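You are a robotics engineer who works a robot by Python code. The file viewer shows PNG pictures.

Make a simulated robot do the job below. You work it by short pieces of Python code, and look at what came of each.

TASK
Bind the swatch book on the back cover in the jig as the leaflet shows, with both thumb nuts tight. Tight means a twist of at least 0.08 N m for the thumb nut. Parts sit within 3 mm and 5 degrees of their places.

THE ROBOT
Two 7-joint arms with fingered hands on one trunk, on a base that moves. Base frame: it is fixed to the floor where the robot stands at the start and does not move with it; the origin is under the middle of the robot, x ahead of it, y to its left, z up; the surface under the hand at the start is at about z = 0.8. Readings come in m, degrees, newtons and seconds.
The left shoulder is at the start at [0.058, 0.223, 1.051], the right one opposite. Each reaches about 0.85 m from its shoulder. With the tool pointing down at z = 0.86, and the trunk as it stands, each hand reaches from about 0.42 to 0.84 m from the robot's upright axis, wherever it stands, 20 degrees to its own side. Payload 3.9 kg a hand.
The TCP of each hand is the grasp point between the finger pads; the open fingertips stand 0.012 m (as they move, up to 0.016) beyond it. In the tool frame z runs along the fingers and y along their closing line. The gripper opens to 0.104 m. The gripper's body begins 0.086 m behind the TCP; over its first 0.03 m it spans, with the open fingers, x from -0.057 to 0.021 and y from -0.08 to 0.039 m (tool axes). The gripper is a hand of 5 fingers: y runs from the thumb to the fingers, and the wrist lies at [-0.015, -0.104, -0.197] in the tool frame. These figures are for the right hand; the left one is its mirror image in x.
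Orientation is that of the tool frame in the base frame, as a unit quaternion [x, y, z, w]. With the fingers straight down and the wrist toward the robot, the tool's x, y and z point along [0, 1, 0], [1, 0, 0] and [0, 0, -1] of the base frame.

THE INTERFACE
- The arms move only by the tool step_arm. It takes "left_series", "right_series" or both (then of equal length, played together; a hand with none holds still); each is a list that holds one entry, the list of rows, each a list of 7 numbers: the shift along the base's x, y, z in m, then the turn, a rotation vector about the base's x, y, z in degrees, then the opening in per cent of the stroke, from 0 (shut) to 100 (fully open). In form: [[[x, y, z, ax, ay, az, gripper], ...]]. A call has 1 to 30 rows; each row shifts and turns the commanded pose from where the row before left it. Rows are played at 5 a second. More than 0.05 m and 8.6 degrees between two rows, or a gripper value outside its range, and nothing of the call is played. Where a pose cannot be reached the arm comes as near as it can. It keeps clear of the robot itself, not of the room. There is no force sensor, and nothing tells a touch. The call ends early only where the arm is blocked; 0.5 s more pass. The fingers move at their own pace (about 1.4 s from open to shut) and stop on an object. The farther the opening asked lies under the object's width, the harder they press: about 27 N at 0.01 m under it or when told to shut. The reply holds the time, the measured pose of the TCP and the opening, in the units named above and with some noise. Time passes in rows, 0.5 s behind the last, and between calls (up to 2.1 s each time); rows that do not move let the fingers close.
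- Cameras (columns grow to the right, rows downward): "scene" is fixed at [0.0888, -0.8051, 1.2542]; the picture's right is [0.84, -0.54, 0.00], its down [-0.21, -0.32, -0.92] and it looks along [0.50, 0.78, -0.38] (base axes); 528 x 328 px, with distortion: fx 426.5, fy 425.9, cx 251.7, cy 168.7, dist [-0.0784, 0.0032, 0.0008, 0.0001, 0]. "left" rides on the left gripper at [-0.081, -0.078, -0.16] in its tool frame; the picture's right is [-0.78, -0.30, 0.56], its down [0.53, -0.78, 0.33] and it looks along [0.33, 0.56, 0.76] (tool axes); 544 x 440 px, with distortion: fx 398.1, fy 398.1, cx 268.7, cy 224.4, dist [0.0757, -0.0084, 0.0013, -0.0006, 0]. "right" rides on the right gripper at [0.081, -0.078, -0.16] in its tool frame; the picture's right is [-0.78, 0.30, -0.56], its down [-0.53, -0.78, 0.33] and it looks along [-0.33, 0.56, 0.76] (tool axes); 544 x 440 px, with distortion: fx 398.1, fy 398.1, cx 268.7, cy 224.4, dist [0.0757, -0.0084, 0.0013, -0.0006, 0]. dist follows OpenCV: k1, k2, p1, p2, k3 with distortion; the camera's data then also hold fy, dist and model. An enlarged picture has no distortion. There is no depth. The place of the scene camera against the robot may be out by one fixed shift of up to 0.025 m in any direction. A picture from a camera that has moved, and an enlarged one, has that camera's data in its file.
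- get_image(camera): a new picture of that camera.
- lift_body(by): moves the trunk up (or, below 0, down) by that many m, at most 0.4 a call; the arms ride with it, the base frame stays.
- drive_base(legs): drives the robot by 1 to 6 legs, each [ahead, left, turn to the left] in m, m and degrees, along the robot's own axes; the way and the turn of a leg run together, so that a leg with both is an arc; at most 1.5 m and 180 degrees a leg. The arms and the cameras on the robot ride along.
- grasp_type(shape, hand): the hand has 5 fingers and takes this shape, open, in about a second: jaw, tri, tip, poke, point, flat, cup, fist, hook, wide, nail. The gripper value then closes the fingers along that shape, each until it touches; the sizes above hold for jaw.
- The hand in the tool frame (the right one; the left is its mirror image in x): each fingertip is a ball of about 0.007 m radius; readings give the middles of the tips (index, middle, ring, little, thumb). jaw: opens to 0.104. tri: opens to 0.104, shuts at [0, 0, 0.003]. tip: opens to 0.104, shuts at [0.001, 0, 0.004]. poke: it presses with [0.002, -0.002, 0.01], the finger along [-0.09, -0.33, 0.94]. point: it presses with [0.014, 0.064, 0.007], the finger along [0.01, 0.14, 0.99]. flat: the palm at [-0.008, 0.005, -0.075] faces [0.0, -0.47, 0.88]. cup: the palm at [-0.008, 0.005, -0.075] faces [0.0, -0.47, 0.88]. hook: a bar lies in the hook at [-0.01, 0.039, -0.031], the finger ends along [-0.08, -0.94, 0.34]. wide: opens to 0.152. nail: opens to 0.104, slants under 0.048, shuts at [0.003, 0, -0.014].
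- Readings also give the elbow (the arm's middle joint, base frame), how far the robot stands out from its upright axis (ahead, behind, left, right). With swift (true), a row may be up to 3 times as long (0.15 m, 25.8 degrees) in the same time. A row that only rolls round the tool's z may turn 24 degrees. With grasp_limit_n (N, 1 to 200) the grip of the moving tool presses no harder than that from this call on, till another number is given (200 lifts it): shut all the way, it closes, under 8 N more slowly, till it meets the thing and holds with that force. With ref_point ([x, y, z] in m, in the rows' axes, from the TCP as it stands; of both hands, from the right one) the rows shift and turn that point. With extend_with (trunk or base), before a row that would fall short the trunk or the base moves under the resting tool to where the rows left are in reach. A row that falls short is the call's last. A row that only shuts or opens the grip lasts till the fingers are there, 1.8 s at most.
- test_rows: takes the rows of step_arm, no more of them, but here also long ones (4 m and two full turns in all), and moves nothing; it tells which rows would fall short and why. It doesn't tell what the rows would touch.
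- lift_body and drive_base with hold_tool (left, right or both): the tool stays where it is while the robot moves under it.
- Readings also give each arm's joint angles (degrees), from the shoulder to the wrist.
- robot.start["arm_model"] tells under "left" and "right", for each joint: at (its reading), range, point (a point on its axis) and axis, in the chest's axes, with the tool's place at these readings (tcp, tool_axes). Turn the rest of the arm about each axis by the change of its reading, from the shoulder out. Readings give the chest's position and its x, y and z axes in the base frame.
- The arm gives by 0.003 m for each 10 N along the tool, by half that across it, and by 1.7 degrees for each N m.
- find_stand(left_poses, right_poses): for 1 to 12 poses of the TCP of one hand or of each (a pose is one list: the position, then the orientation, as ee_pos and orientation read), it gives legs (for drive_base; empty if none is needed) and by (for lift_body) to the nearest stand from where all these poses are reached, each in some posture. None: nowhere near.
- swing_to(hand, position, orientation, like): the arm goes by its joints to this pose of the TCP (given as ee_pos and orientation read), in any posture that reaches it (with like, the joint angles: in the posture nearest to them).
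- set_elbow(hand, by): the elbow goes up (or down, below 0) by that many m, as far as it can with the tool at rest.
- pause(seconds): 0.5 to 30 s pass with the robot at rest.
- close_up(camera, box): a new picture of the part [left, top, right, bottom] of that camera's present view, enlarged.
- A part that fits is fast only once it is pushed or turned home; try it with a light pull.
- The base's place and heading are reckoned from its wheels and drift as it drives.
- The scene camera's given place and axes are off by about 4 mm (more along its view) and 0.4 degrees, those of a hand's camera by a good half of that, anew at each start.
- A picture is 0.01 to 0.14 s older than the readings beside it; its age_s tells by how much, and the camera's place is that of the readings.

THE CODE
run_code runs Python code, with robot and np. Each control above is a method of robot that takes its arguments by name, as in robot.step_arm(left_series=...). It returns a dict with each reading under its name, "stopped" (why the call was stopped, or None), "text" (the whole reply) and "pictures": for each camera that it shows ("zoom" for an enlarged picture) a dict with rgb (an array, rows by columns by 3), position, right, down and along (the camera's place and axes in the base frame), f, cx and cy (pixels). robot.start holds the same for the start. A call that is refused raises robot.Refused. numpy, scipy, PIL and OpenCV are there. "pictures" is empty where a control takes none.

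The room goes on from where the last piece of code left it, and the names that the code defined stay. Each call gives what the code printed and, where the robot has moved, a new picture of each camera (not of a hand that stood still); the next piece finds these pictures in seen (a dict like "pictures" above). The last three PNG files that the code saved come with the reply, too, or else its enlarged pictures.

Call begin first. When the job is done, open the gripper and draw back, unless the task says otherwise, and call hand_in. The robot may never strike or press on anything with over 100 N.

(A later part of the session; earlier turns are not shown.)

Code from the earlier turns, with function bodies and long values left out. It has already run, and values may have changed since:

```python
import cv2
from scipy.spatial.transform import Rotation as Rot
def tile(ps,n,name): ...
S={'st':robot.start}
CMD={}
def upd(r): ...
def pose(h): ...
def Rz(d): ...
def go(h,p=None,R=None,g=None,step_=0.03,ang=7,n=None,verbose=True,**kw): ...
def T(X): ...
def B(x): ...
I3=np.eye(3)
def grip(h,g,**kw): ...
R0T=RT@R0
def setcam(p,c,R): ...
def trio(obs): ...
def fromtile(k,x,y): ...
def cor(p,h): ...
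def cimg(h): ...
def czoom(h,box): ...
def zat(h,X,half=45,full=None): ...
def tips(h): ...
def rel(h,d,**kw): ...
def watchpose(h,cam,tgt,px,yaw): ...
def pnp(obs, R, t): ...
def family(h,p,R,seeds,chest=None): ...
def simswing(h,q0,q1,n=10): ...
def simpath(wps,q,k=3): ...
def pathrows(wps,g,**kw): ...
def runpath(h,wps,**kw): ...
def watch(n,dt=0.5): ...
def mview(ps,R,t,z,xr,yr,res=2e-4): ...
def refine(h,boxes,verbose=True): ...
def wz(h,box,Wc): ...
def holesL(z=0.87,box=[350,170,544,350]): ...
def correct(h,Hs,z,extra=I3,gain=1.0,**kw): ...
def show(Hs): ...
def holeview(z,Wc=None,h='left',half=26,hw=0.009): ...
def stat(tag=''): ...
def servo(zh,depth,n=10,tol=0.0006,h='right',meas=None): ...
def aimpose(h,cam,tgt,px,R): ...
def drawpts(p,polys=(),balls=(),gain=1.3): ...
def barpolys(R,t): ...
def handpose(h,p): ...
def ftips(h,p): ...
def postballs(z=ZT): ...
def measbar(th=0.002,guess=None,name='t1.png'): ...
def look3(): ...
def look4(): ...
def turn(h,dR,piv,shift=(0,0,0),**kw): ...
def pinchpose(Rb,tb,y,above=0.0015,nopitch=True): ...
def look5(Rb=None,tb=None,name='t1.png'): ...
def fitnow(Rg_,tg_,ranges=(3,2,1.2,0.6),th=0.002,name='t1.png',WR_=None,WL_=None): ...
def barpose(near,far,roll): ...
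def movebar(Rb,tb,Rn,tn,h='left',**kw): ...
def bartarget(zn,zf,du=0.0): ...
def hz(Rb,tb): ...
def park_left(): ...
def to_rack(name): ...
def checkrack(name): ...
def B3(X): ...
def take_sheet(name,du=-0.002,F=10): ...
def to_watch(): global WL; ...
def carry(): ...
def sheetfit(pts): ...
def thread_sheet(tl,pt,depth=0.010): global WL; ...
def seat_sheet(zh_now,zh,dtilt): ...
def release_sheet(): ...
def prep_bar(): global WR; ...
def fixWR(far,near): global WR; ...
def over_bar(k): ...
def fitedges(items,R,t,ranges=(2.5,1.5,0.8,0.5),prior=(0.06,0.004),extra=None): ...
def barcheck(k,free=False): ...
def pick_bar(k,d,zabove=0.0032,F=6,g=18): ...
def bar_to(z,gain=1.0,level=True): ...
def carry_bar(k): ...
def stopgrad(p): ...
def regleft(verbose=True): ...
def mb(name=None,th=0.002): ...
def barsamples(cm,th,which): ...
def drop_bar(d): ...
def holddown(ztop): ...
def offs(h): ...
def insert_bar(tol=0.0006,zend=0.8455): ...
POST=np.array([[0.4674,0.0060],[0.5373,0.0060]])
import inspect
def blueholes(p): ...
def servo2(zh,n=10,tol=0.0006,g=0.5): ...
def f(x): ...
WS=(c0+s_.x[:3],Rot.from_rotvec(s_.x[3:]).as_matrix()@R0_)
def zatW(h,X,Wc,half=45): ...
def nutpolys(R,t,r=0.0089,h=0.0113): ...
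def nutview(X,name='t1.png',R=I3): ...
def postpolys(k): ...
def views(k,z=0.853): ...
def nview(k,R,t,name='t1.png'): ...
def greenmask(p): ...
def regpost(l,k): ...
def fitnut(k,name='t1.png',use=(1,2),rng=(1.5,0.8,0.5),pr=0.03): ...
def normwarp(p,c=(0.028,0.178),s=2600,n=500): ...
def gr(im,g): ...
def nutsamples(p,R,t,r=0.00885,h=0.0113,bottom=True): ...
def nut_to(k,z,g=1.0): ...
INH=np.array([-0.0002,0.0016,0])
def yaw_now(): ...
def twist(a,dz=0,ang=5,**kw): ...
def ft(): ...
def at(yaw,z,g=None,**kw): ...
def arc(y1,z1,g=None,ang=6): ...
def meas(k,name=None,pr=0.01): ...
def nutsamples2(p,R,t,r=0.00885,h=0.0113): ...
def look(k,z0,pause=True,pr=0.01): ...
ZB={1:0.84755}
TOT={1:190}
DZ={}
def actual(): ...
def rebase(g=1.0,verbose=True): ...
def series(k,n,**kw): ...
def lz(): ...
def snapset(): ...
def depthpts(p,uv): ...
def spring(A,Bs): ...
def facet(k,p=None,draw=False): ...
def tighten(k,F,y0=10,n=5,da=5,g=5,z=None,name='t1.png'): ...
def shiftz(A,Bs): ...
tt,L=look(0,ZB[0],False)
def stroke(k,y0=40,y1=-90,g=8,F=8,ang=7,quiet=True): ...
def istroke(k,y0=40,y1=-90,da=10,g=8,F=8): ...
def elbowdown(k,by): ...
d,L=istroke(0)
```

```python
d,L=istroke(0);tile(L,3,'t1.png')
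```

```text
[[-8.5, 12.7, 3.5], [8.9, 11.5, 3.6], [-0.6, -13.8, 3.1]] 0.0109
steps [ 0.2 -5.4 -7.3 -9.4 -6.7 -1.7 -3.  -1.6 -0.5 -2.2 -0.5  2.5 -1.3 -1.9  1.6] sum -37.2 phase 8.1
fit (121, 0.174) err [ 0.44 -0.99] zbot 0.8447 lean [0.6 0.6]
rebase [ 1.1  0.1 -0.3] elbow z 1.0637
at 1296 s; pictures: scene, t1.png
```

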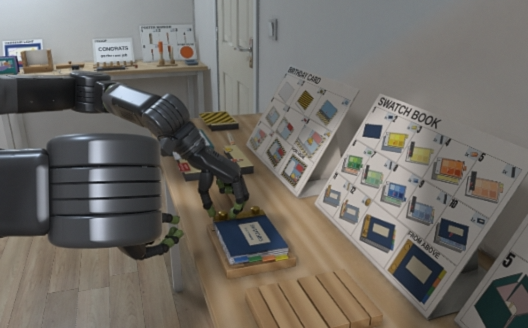

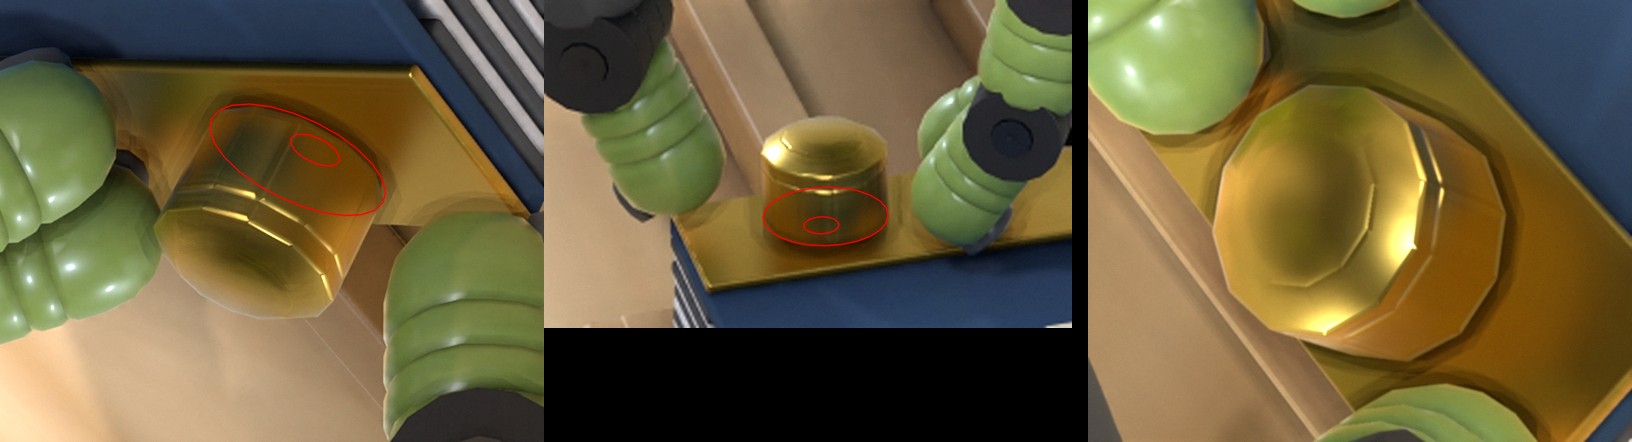

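```python
def firm(k,g=5,z=0.8530,lead=20,stop=5.5,ybase=0,name='t1.png'):
    ph=facet(k);y0=(lead+ph-165)%30+ybase-15
    arc(y0,z+0.001,ang=8);upd(robot.pause(seconds=0.5));rebase(0.5);arc(y0,z);upd(robot.pause(seconds=0.5))
    za=T(actual())[2]
    if za>0.8577: arc(y0,z-(za-0.857));z=z-(za-0.857);upd(robot.pause(seconds=0.5))
    def sc(): return cv2.resize(drawpts(zatW('scene',B([*POST[k],0.845]),WS,24),gain=1.8),(408,253))
    ims=[];phs=[]
    def rec():
        ph,im=facet(k,draw=True);phs.append(ph);ims.append(np.vstack([cv2.resize(im,(408,331)),sc()]));lead_=(yaw_now()+165-ph+5)%30-5
        print('yaw',round(yaw_now(),1),'phase',round(ph,1),'lead',round(lead_,1),ft(),S['st']['left_opening'],T(actual()));return lead_
    rec();grip('left',12,grasp_limit_n=200);grip('left',g);upd(robot.pause(seconds=0.6));ld=rec();y=y0
    for i in range(9):
        f=ft()
        if S['st']['left_opening']<0.0098 or f[2][0]>2.5 or f[2][2]<0.5: print('grip slipping');break
        if ld<stop: break
        y-=min(5,max(2.5,ld-stop+1.5));arc(y,z,ang=2.6);upd(robot.pause(seconds=0.5));ld=rec()
    grip('left',26);upd(robot.pause(seconds=0.6));rec()
    d=(np.diff(phs)+15)%30-15;print('nut turned',d.sum().round(1))
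    tile(ims[:1]+ims[1:-1][-6:]+ims[-1:],4,name);return d.sum()
PIV=np.array([0.4666,0.0033]);ZB[0]=0.8446
firm(0)
```

```text
rebase [ 0.2  0.3 -0.9] elbow z 1.0569
yaw -1.1 phase 8.5 lead 5.4 [[-9.2, 20.3, 3.4], [8.6, 19.9, 3.8], [-0.1, -21.7, 3.0]] 0.027 [0.4652 0.0052 0.8569]
yaw -1.1 phase 8.8 lead 5.1 [[-8.4, 12.1, 2.9], [9.1, 13.1, 4.1], [-0.4, -11.8, 1.7]] 0.0128 [0.4649 0.0054 0.8567]
yaw -1.1 phase 8.4 lead 5.5 [[-8.9, 20.7, 4.4], [9.3, 19.7, 3.8], [-0.1, -21.5, 2.8]] 0.0271 [0.4652 0.0052 0.8568]
nut turned -0.1
at 1303 s; pictures: scene, left, t1.png
```

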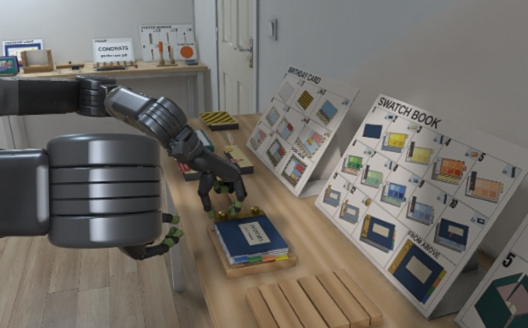

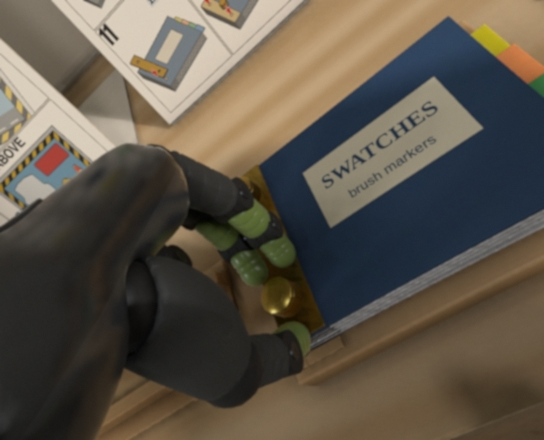

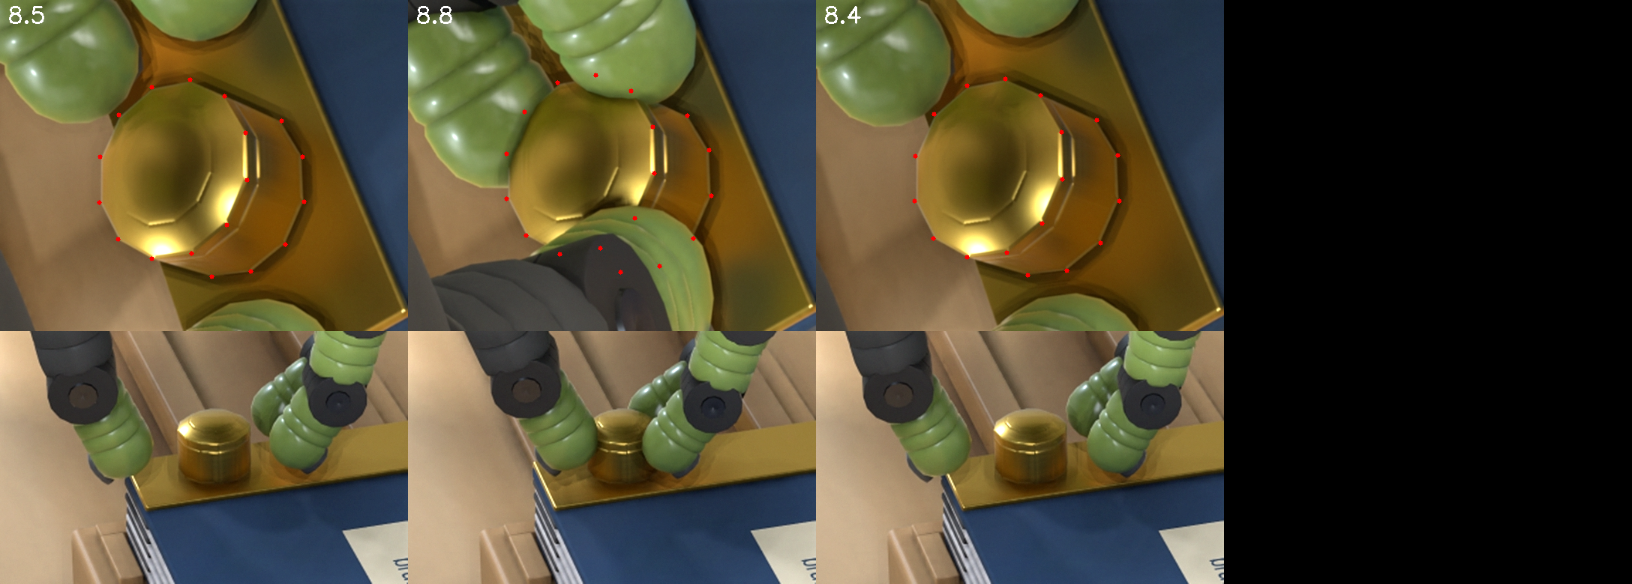

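```python
src=inspect.getsource(firm).replace("y0=(lead+ph-165)%30+ybase-15","y0=(lead+ph-165-ybase+15)%30+ybase-15")
import linecache
linecache.cache['<firm2>']=(len(src),None,src.splitlines(True),'<firm2>');exec(compile(src,'<firm2>','exec'))
firm(0)
```

```text
rebase [-0.3  0.2  0.5] elbow z 1.0554
yaw 13.3 phase 8.8 lead 19.5 [[-8.9, 20.7, 4.4], [9.3, 19.7, 3.8], [-0.1, -21.5, 2.8]] 0.0271 [0.4655 0.005  0.8561]
yaw 13.3 phase 8.1 lead 20.3 [[-9.0, 9.6, 4.2], [8.7, 12.6, 3.5], [-0.5, -12.2, 1.7]] 0.0107 [0.4653 0.0043 0.8562]
yaw 8.3 phase 8.5 lead 14.9 [[-9.0, 9.6, 4.2], [9.3, 12.7, 3.2], [-0.9, -11.8, 1.9]] 0.0113 [0.4653 0.0049 0.8556]
yaw 3.3 phase 9.4 lead 8.9 [[-8.1, 9.5, 3.2], [8.1, 13.0, 3.1], [-0.9, -11.8, 1.9]] 0.0124 [0.4649 0.0036 0.8553]
yaw -1.6 phase 7.9 lead 5.5 [[-8.9, 8.9, 2.9], [8.8, 11.9, 3.4], [-0.9, -11.8, 1.9]] 0.0119 [0.4652 0.0036 0.8551]
yaw -1.6 phase 6.9 lead 6.5 [[-7.3, 20.6, 4.0], [9.5, 20.3, 2.6], [0.0, -20.8, 2.9]] 0.0266 [0.4655 0.0058 0.8556]
nut turned -1.9
at 1316 s; pictures: scene, t1.png
```

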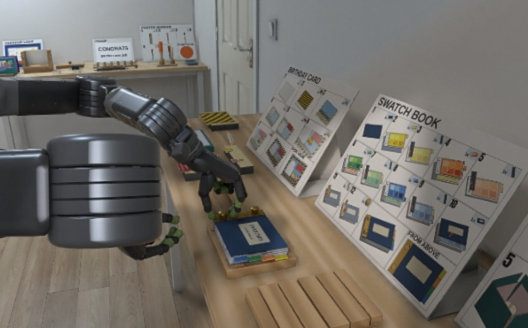

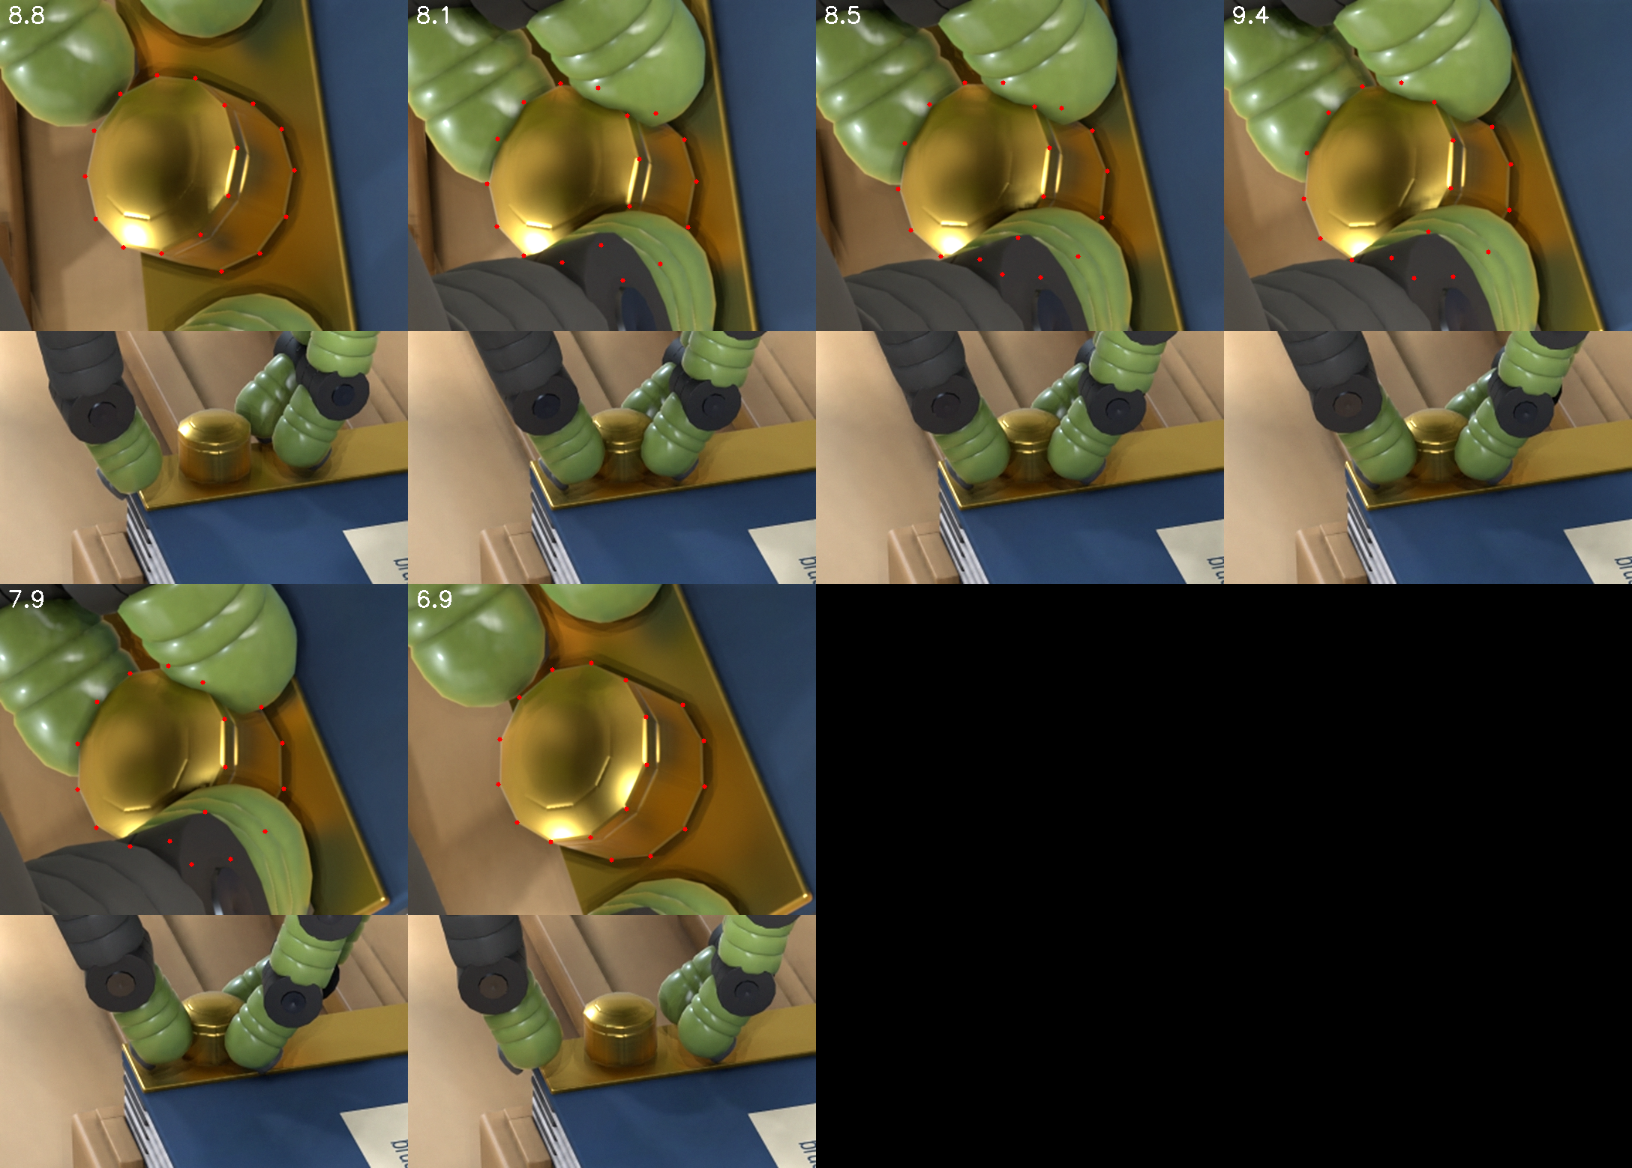

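```python
def firm(k,g=5,z=0.8530,lead=20,total=27,ybase=0,name='t1.png',da=3.0):
    ph=facet(k);y0=(lead+ph-165-ybase+15)%30+ybase-15
    arc(y0,z+0.001,ang=8);upd(robot.pause(seconds=0.5));rebase(0.5);arc(y0,z);upd(robot.pause(seconds=0.5))
    za=T(actual())[2]
    if za>0.8577: z=z-(za-0.857);arc(y0,z);upd(robot.pause(seconds=0.5))
    def sc(): return cv2.resize(drawpts(zatW('scene',B([*POST[k],0.845]),WS,24),gain=1.8),(408,253))
    ims=[];phs=[]
    def rec():
        ph,im=facet(k,draw=True);phs.append(ph);ims.append(np.vstack([cv2.resize(im,(408,331)),sc()]));lead_=(yaw_now()+165-ph+5)%30-5
        print('yaw',round(yaw_now(),1),'phase',round(ph,1),'lead',round(lead_,1),ft(),S['st']['left_opening'],T(actual()));return lead_
    rec();grip('left',12,grasp_limit_n=200);grip('left',g);upd(robot.pause(seconds=0.6));rec();y=y0
    while y0-y<total:
        f=ft()
        if S['st']['left_opening']<0.0095 or f[2][0]>2.5 or f[2][2]<0.3: print('grip slipping');break
        y-=(9 if y==y0 else da);arc(y,z,ang=3.1);rec()
    grip('left',26);upd(robot.pause(seconds=0.6));rec()
    d=(np.diff(phs)+15)%30-15;print('nut turned',d.sum().round(1))
    tile(ims[:1]+ims[1:-1][-6:]+ims[-1:],4,name);return d.sum()
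firm(0,lead=20,total=29)
```

```text
rebase [ 0.6  1.2 -0.6] elbow z 1.0547
yaw 11.9 phase 8.0 lead 18.9 [[-7.3, 20.6, 4.0], [9.6, 20.2, 2.7], [0.0, -20.8, 2.9]] 0.0266 [0.465  0.0053 0.8562]
yaw 11.9 phase 7.3 lead 19.7 [[-9.1, 11.4, 2.9], [9.7, 12.8, 3.2], [-0.1, -10.9, 2.0]] 0.0127 [0.4648 0.0052 0.8559]
yaw 2.9 phase 5.8 lead 12.1 [[-9.1, 11.4, 2.9], [9.7, 12.8, 3.2], [-1.2, -11.6, 2.4]] 0.0126 [0.465  0.0054 0.8568]
yaw -0.1 phase 5.9 lead 9.0 [[-7.8, 11.9, 2.8], [10.6, 12.4, 3.1], [-1.2, -11.6, 2.4]] 0.0122 [0.4648 0.0057 0.857 ]
yaw -3.1 phase 5.1 lead 6.8 [[-9.4, 12.1, 3.6], [10.4, 12.9, 3.3], [-1.2, -11.6, 2.4]] 0.0123 [0.4643 0.0049 0.8569]
yaw -6.1 phase 5.4 lead 3.5 [[-9.4, 12.1, 3.6], [10.2, 13.4, 2.6], [-1.2, -11.6, 2.4]] 0.0122 [0.4643 0.0058 0.857 ]
yaw -9.1 phase 4.2 lead 1.7 [[-9.4, 12.1, 3.6], [9.6, 12.3, 2.9], [-1.2, -11.6, 2.4]] 0.0125 [0.4647 0.0061 0.8573]
yaw -12.1 phase 3.2 lead -0.3 [[-9.4, 12.1, 3.6], [9.6, 12.3, 2.9], [-1.1, -9.7, 2.5]] 0.0126 [0.465  0.0058 0.8565]
yaw -15.1 phase 1.1 lead -1.2 [[-9.4, 12.1, 3.6], [9.6, 12.3, 2.9], [-1.1, -9.7, 2.5]] 0.0126 [0.4651 0.0059 0.8571]
yaw -18.1 phase 28.8 lead -1.9 [[-7.7, 11.7, 2.4], [9.6, 12.3, 2.9], [-1.0, -11.4, 2.1]] 0.0123 [0.4652 0.0054 0.8566]
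yaw -18.1 phase 29.1 lead -2.2 [[-9.0, 20.6, 4.5], [9.2, 19.9, 3.7], [0.0, -21.5, 3.7]] 0.0249 [0.4649 0.0048 0.8565]
nut turned -8.9
at 1330 s; pictures: scene, left, t1.png
```

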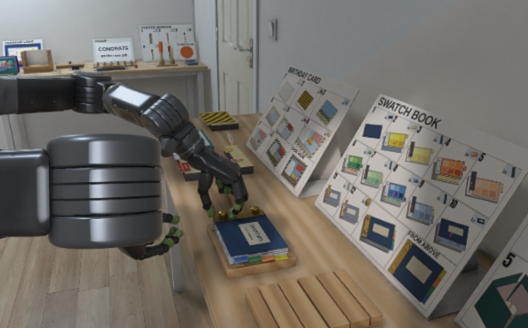

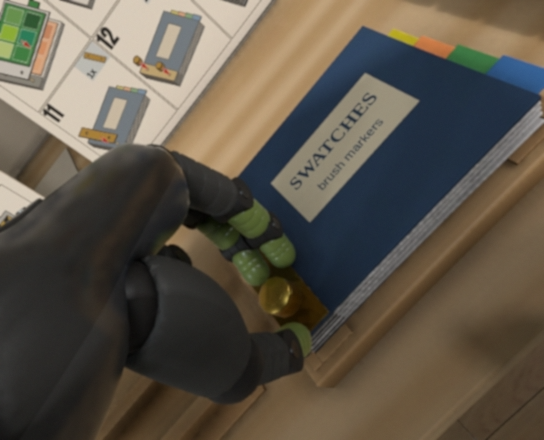

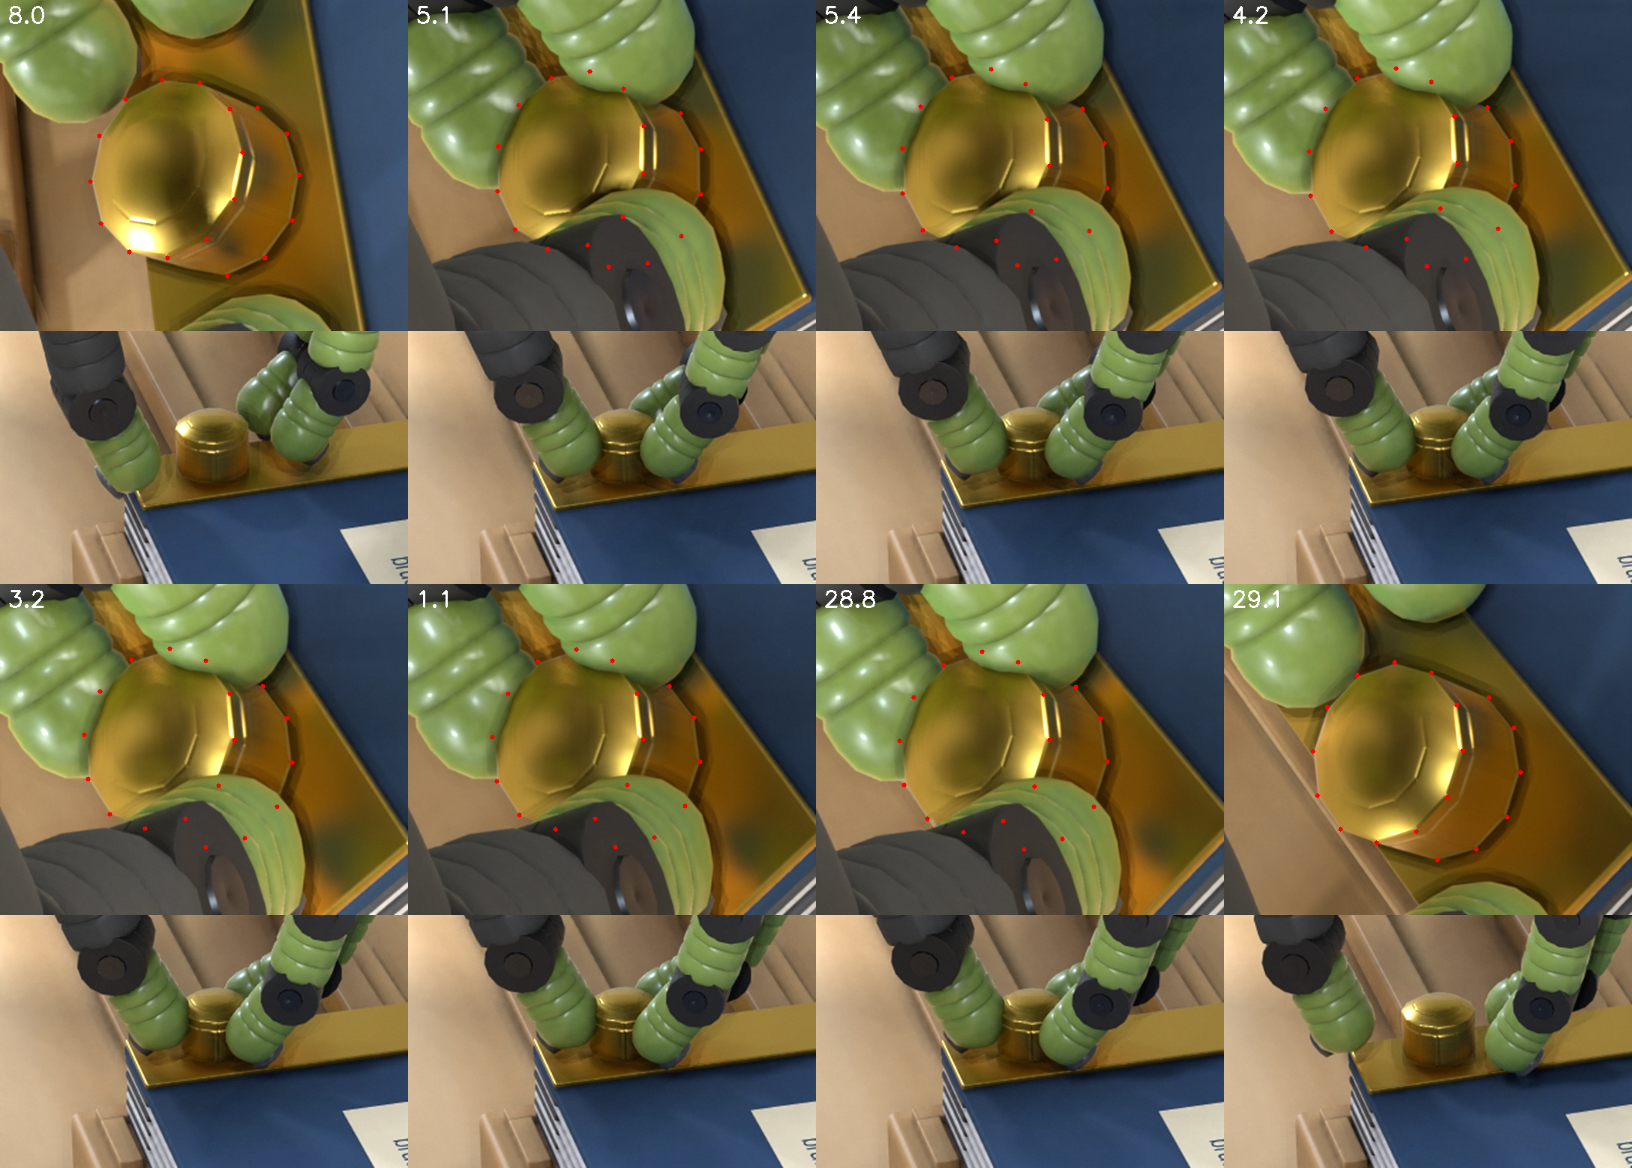

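```python
firm(0,lead=15,total=33)
```

```text
rebase [-1.1 -1.  -0.2] elbow z 1.0574
yaw -0.9 phase 28.8 lead 15.3 [[-9.0, 20.6, 4.5], [9.2, 19.9, 3.7], [0.0, -21.5, 3.7]] 0.0249 [0.4647 0.0058 0.8569]
yaw -0.9 phase 28.6 lead 15.5 [[-9.0, 11.3, 3.1], [9.2, 14.2, 3.6], [-0.5, -11.0, 1.5]] 0.0121 [0.4641 0.0054 0.8568]
yaw -9.9 phase 0.0 lead 5.1 [[-9.0, 11.3, 3.1], [9.0, 12.9, 3.4], [-1.1, -11.6, 2.3]] 0.0125 [0.4643 0.0061 0.856 ]
yaw -12.9 phase 0.1 lead 2.0 [[-9.0, 11.3, 3.1], [9.0, 12.9, 3.4], [-3.0, -11.5, 1.7]] 0.0124 [0.4653 0.0058 0.8564]
yaw -15.9 phase 28.7 lead 0.4 [[-9.0, 11.3, 3.1], [9.0, 11.9, 2.6], [-1.1, -10.9, 2.2]] 0.0121 [0.4662 0.0071 0.8564]
yaw -18.9 phase 29.0 lead -2.9 [[-9.5, 10.3, 4.6], [9.1, 12.1, 3.1], [-1.1, -10.9, 2.2]] 0.012 [0.465  0.0059 0.8565]
yaw -21.9 phase 28.5 lead 24.7 [[-9.5, 10.3, 4.6], [9.1, 12.1, 3.1], [-1.1, -10.9, 2.2]] 0.012 [0.4656 0.0064 0.8565]
yaw -24.9 phase 29.7 lead 20.4 [[-8.7, 11.8, 3.9], [9.2, 11.3, 3.2], [3.4, -10.9, 2.0]] 0.0113 [0.466  0.0068 0.8577]
grip slipping
yaw -24.9 phase 29.7 lead 20.4 [[-9.1, 19.3, 4.2], [7.9, 21.1, 4.9], [0.4, -20.8, 2.9]] 0.0266 [0.466  0.0071 0.858 ]
nut turned 0.9
at 1341 s; pictures: scene, left, t1.png
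```

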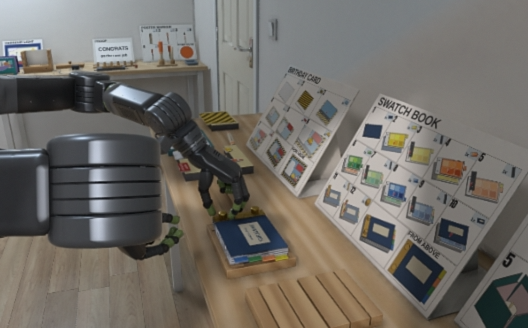

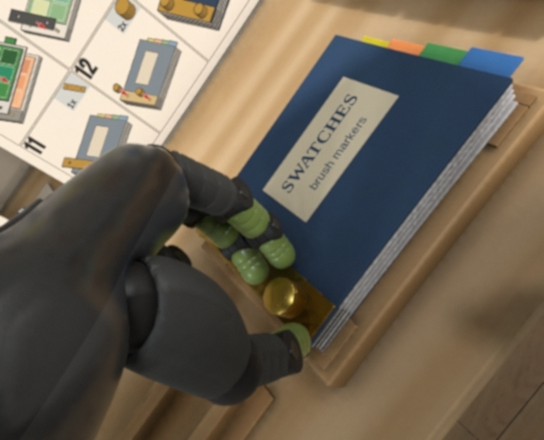

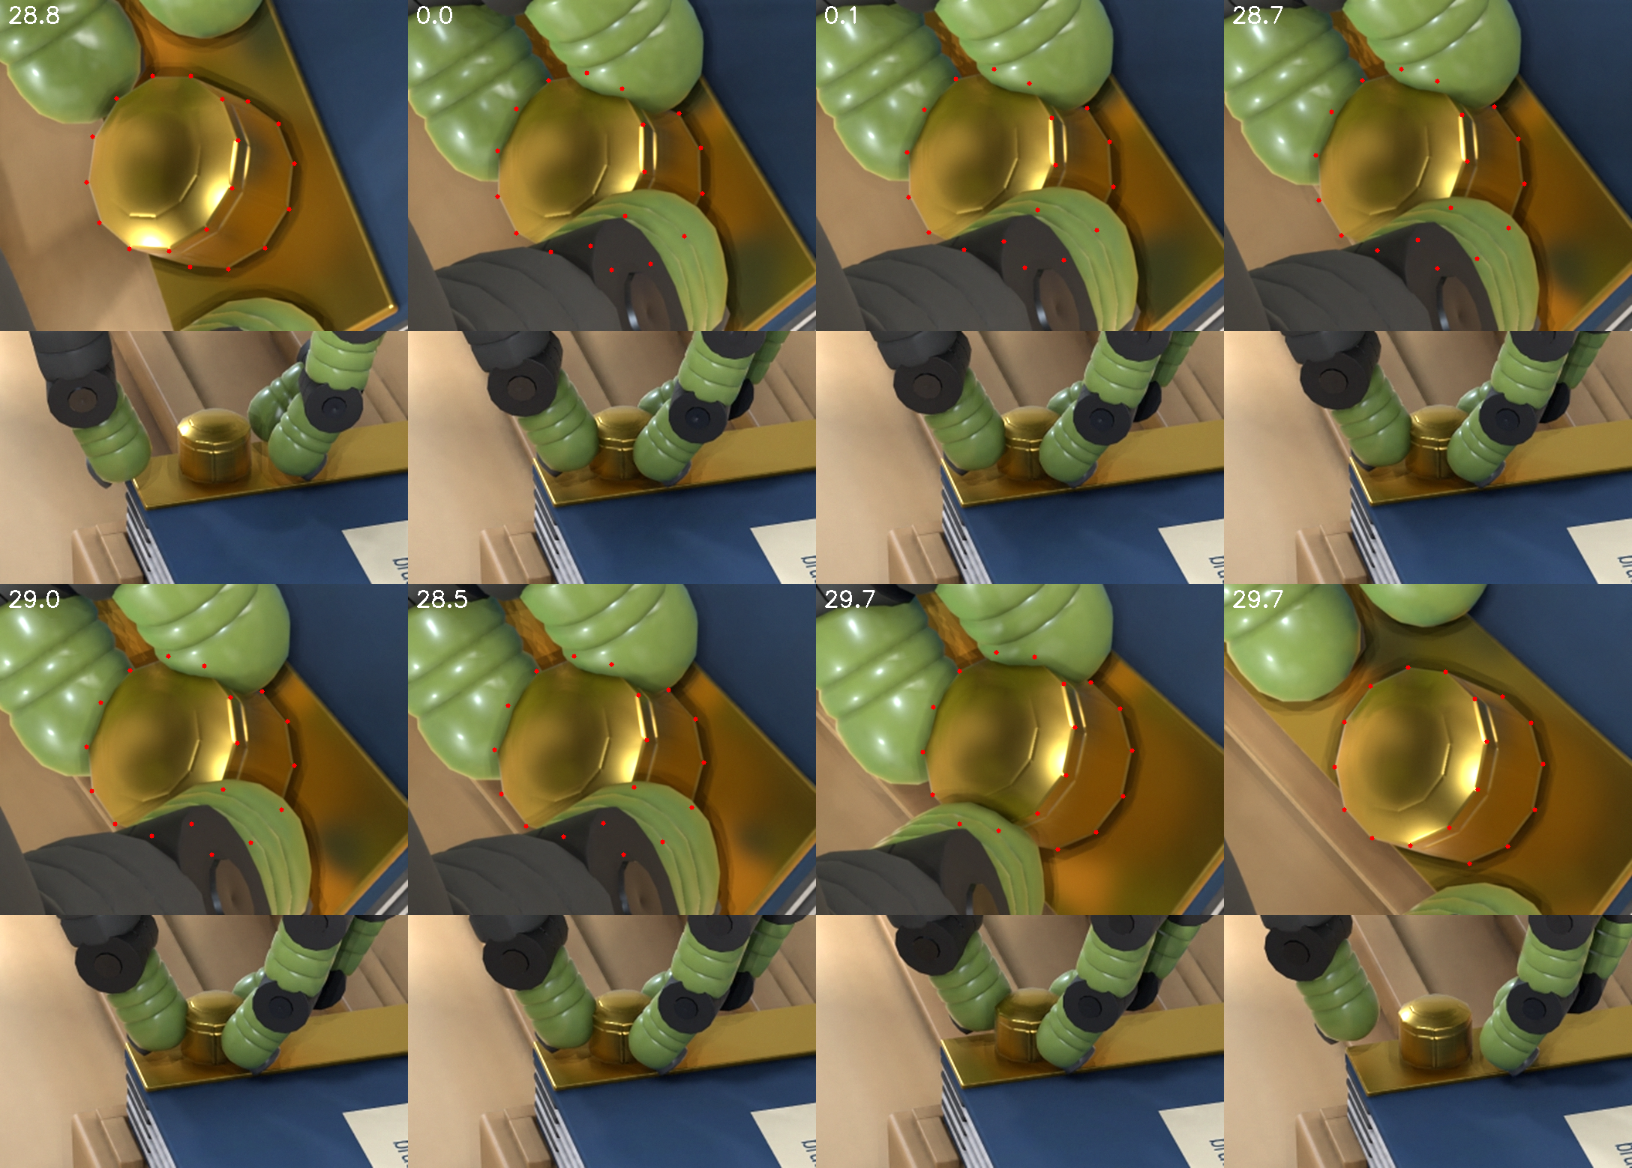

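```python
def brisk(k,g=0,z=0.8528,lead=19,total=22,ybase=5,ang=7.5,name='t1.png'):
    ph=facet(k);y0=(lead+ph-165-ybase+15)%30+ybase-15
    arc(y0,z+0.001,ang=8);upd(robot.pause(seconds=0.5));rebase(0.5);arc(y0,z);upd(robot.pause(seconds=0.5))
    za=T(actual())[2]
    if za>0.8574: z=z-(za-0.8567);arc(y0,z);upd(robot.pause(seconds=0.5))
    def sc(): return cv2.resize(drawpts(zatW('scene',B([*POST[k],0.845]),WS,24),gain=1.8),(408,253))
    ims=[];phs=[]
    def rec():
        ph,im=facet(k,draw=True);phs.append(ph);ims.append(np.vstack([cv2.resize(im,(408,331)),sc()]))
        print('yaw',round(yaw_now(),1),'phase',round(ph,1),'lead',round((yaw_now()+165-ph+10)%30-10,1),ft(),S['st']['left_opening'],T(actual()))
    rec();grip('left',12,grasp_limit_n=200);grip('left',g);upd(robot.pause(seconds=0.6));rec()
    f=ft()
    if S['st']['left_opening']>0.0095 and f[2][0]<2.5 and f[2][2]>0.3: arc(y0-total,z,ang=ang);rec()
    else: print('grip slipping')
    grip('left',26);upd(robot.pause(seconds=0.6));rec()
    d=(phs[-1]-phs[0]+22)%30-22;print('nut turned',round(d,1))
    tile(ims,4,name);return d
brisk(0)
```

```text
rebase [0.3 0.1 0.9] elbow z 1.056
yaw 3.7 phase 29.4 lead 19.3 [[-9.1, 19.3, 4.2], [7.9, 21.1, 4.9], [0.4, -20.8, 2.9]] 0.0266 [0.4652 0.0059 0.8568]
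yaw 3.7 phase 29.1 lead 19.5 [[-8.2, 11.4, 3.5], [9.9, 11.1, 3.0], [0.3, -11.0, 1.9]] 0.0102 [0.465  0.0058 0.8572]
yaw -18.3 phase 29.2 lead -2.5 [[-9.8, 11.2, 3.6], [10.3, 10.7, 3.3], [-3.3, -10.9, 2.3]] 0.0092 [0.4653 0.007  0.8562]
yaw -18.3 phase 28.8 lead -2.1 [[-8.8, 21.5, 4.4], [9.3, 19.8, 3.6], [0.8, -22.0, 2.6]] 0.0277 [0.4653 0.0064 0.8557]
nut turned -0.6
at 1350 s; pictures: scene, left, t1.png
```

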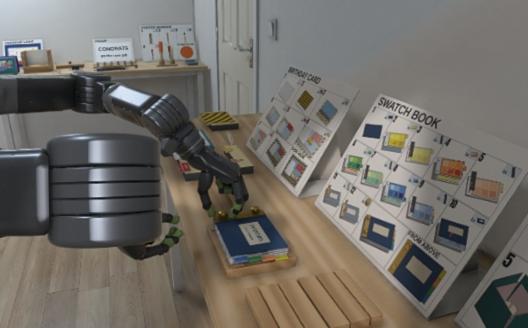

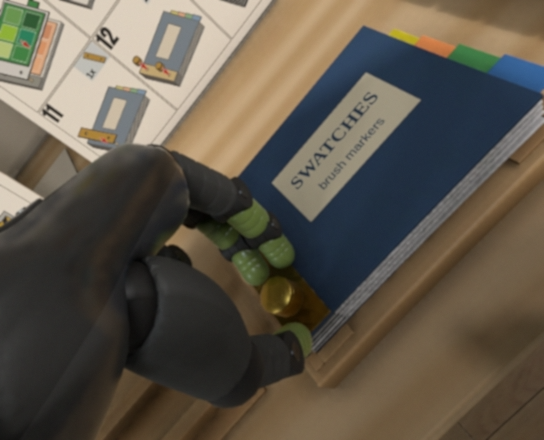

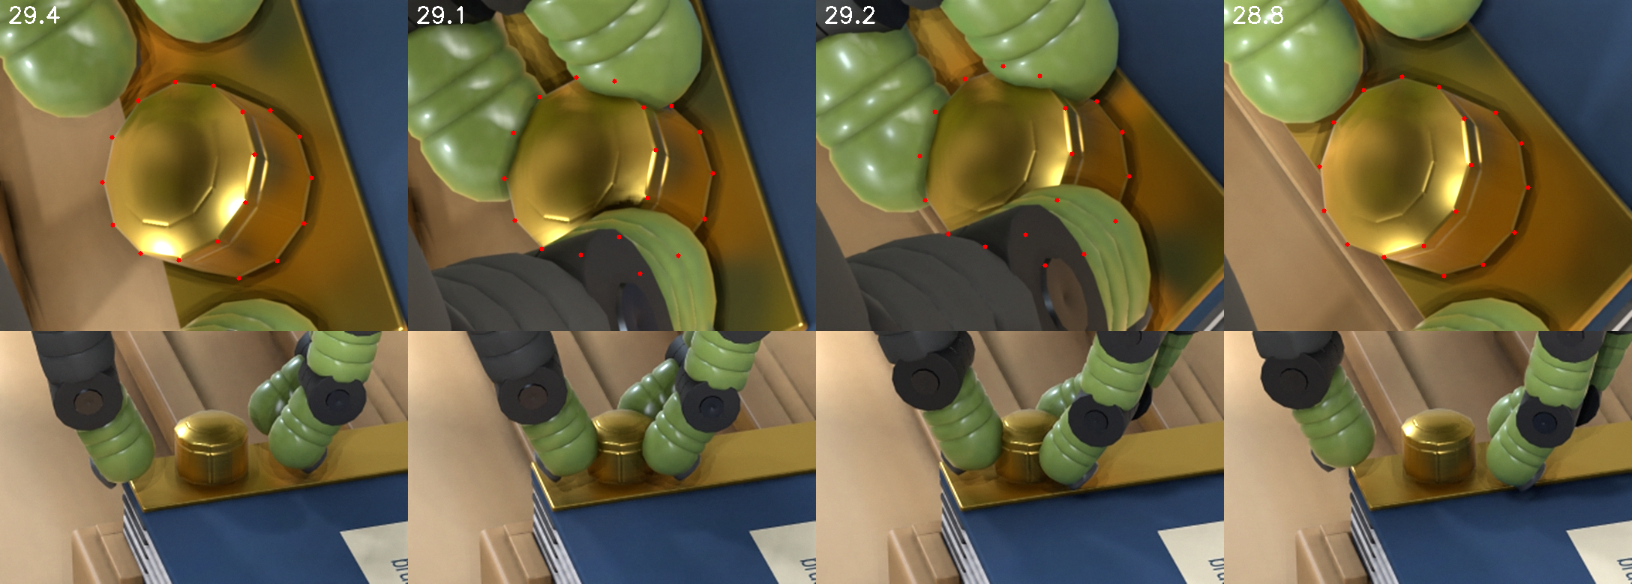

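```python
import io,contextlib,re
def spring2(A,Bs):
    b=io.StringIO()
    with contextlib.redirect_stdout(b): spring(A,Bs)
    s=b.getvalue();v=[np.array(x.split(),float) for x in re.findall(r'\[([-0-9. e]+)\]',s)[:2]];return v[0],v[1],s.strip()
def nut_in_hand(k):
    p=czoom('left',[240,260,325,329]);t=B([POST[k][0],POST[k][1]-0.0007,ZB[k]]);R=I3
    for rg in (2.0,1.0,0.5):
        R,t,e=fitedges([(p,nutsamples(p,R,t))],R,t,ranges=(rg,),prior=(0.002,np.array([0.003,0.003,0.0001])))
    return T(t-handpose('left',p)[0])
def gauge(k,g=5,z=0.8528,lead=19,total=20,ybase=5,ang=3.1):
    ph=facet(k);y0=(lead+ph-165-ybase+15)%30+ybase-15
    arc(y0,z+0.001,ang=8);upd(robot.pause(seconds=0.5));rebase(0.5,False);arc(y0,z);upd(robot.pause(seconds=0.5))
    za=T(actual())[2]
    if za>0.8574: z=z-(za-0.8567);arc(y0,z);upd(robot.pause(seconds=0.5))
    p0=facet(k);grip('left',12,grasp_limit_n=200);grip('left',g);upd(robot.pause(seconds=0.6));f=ft()
    if not(S['st']['left_opening']>0.009 and f[2][0]<2.5 and f[2][2]>0.3): print('grip slipping',f);grip('left',26);return
    if total: arc(y0-total,z,ang=ang)
    upd(robot.pause(seconds=1.0));f=ft();p1,im1=facet(k,draw=True);A0=snapset();r1=nut_in_hand(k)
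    grip('left',26);upd(robot.pause(seconds=1.2));A1=snapset();p2,im2=facet(k,draw=True)
    w,d,s=spring2(A0,A1);F=d[:2]/0.15;tau=w[2]/1.7;c=r1[0]*F[1]-r1[1]*F[0]
    print(s);print('g',g,'total',total,'tips',f,'phase',np.round([p0,p1,p2],1),'lead',round((yaw_now()+165-p1+10)%30-10,1),'r mm',(r1[:2]*1e3).round(1),'F',F.round(1),'tau tcp %.3f  side %.3f  nut %.3f'%(tau,c,tau-c))
    return [im1,im2]
G0=gauge(0,total=0);G1=gauge(0,total=12);G2=gauge(0,total=21)
tile(G0+G1+G2,3,'t1.png')
```

```text
spring rot [0.012 0.034 0.039] +- 0.002 shift mm [-0.01  0.27 -0.09] [80, 34, 1] 0.02
g 5 total 0 tips [[-9.6, 10.1, 2.8], [9.5, 12.4, 4.1], [0.3, -12.0, 2.6]] phase [29.  29.1 29.1] lead 18.7 r mm [2.  1.1] F [-0.1  1.8] tau tcp 0.023  side 0.004  nut 0.019
spring rot [-0.055  0.024 -0.108] +- 0.002 shift mm [ 0.06  0.67 -0.39] [72, 54, 6] 0.02
g 5 total 12 tips [[-7.7, 12.8, 2.4], [10.0, 11.6, 3.8], [-1.0, -11.2, 2.6]] phase [29.3 28.3 28.6] lead 7.7 r mm [ 3.  -0.3] F [0.4 4.5] tau tcp -0.064  side 0.013  nut -0.077
spring rot [-0.08   0.022 -0.15 ] +- 0.001 shift mm [ 0.72 -0.41 -0.19] [80, 42, 1, 5, 1] 0.03
g 5 total 21 tips [[-9.9, 10.9, 4.2], [9.0, 11.3, 3.3], [-2.0, -12.1, 2.0]] phase [29.4 28.9 28.9] lead -2.3 r mm [ 1.3 -1.9] F [ 4.8 -2.7] tau tcp -0.088  side 0.006  nut -0.094
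at 1380 s; pictures: scene, t1.png
```

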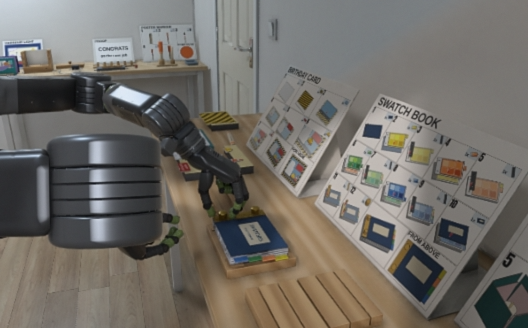

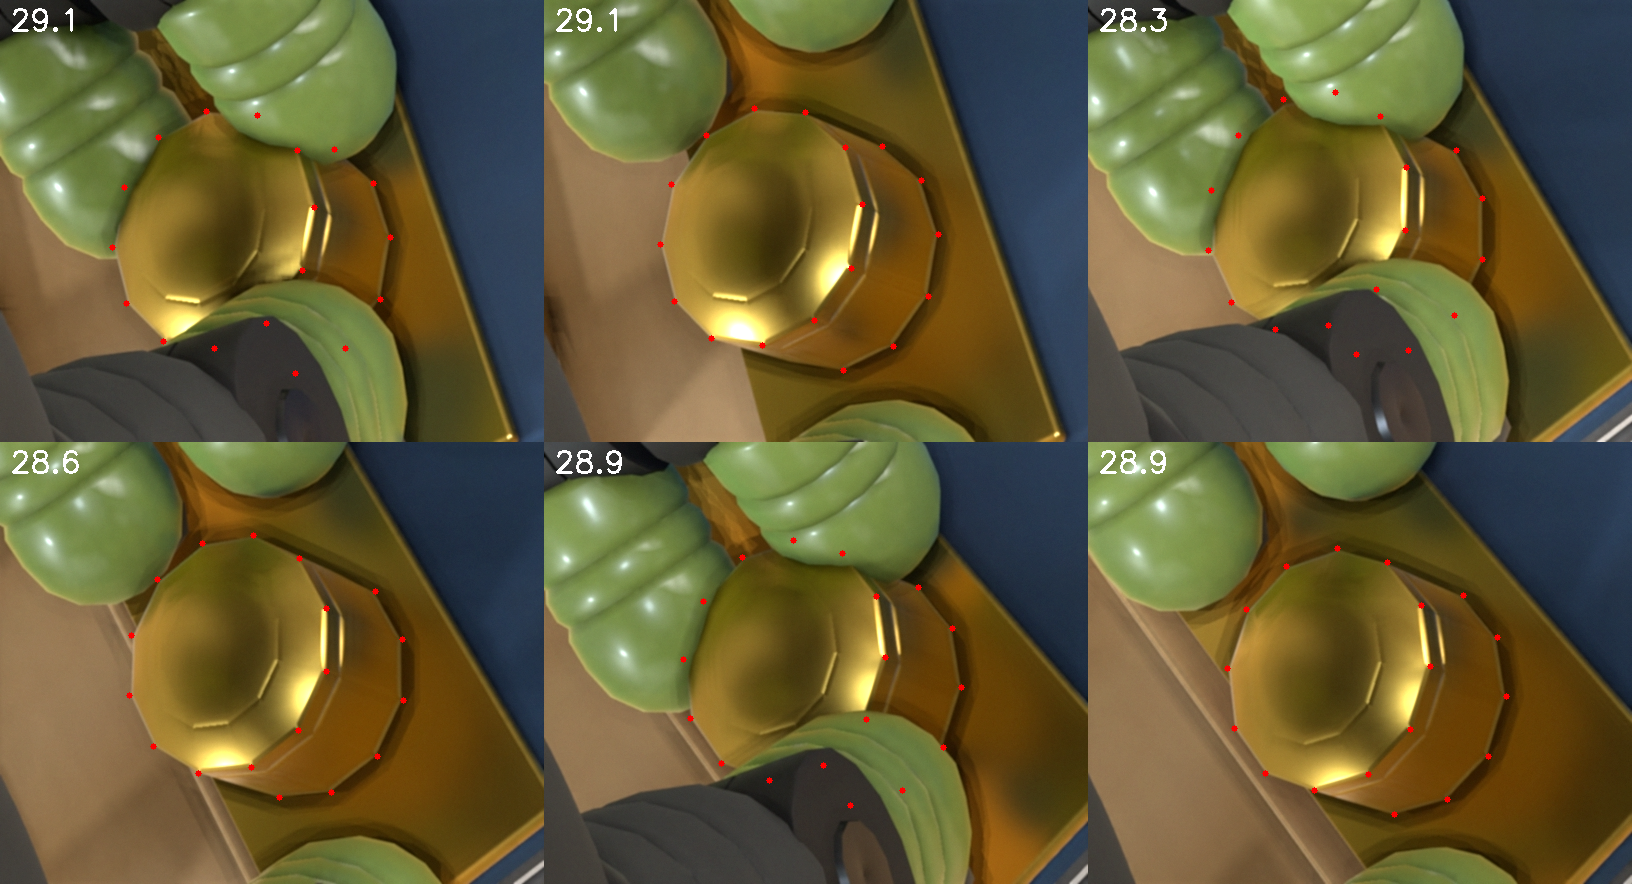

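```python
def gauge(k,g=5,z=0.8528,lead=19,total=20,ybase=5,first=12,da=3,dx=0.0):
    global INH
    INH0=INH.copy();INH=INH0-[dx,0,0]
    try:
        ph=facet(k);y0=(lead+ph-165-ybase+15)%30+ybase-15
        arc(y0,z+0.001,ang=8);upd(robot.pause(seconds=0.5));rebase(0.5,False);arc(y0,z);upd(robot.pause(seconds=0.5))
        za=T(actual())[2]
        if za>0.8574: z=z-(za-0.8567);arc(y0,z);upd(robot.pause(seconds=0.5))
        p0=facet(k);grip('left',12,grasp_limit_n=200);grip('left',g);upd(robot.pause(seconds=0.6));y=y0;Ap=snapset();log=[]
        while y0-y<total:
            f=ft()
            if not(S['st']['left_opening']>0.008 and f[2][0]<2.5 and f[2][2]>0.3): print('grip slipping',f,S['st']['left_opening']);break
            y-=first if y==y0 else da;arc(y,z,ang=3.1);log.append((round(y0-y),round(facet(k),1),ft()[2][0]))
        upd(robot.pause(seconds=0.7));f=ft();p1,im1=facet(k,draw=True);A0=snapset();r1=nut_in_hand(k)
        grip('left',26);upd(robot.pause(seconds=1.2));A1=snapset();p2,im2=facet(k,draw=True)
        w,d,s=spring2(A0,A1);F=d[:2]/0.15;tau=w[2]/1.7;c=r1[0]*F[1]-r1[1]*F[0]
        print(log);print(s);print('g',g,'tips',f,'phase',np.round([p0,p1,p2],1),'lead',round((yaw_now()+165-p1+15)%30-15,1),'r mm',(r1[:2]*1e3).round(1),'F',F.round(1),'tau tcp %.3f  side %.3f  nut %.3f'%(tau,c,tau-c))
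        return [im1,im2,drawpts(zatW('scene',B([*POST[k],0.84]),WS,30),gain=1.8)]
    finally: INH=INH0
G1=gauge(0,g=0,total=27)
tile(G1,3,'t1.png')
```

```text
[(12, np.float64(28.1), -2.2), (15, np.float64(28.7), -2.2), (18, np.float64(28.9), -2.2), (21, np.float64(27.5), -1.7), (24, np.float64(25.9), -1.0), (27, np.float64(24.0), -1.0)]
spring rot [ 0.081 -0.022 -0.062] +- 0.008 shift mm [-1.25  2.94 -1.01] [80, 54, 2, 5, 3] 0.04
g 0 tips [[-7.3, -1.4, -0.1], [13.0, 8.5, 2.8], [11.0, 5.5, -4.2]] phase [28.9 24.6  5. ] lead -3.7 r mm [-1.3  1.8] F [-8.3 19.6] tau tcp -0.036  side -0.010  nut -0.027
at 1394 s; pictures: scene, left, t1.png
```

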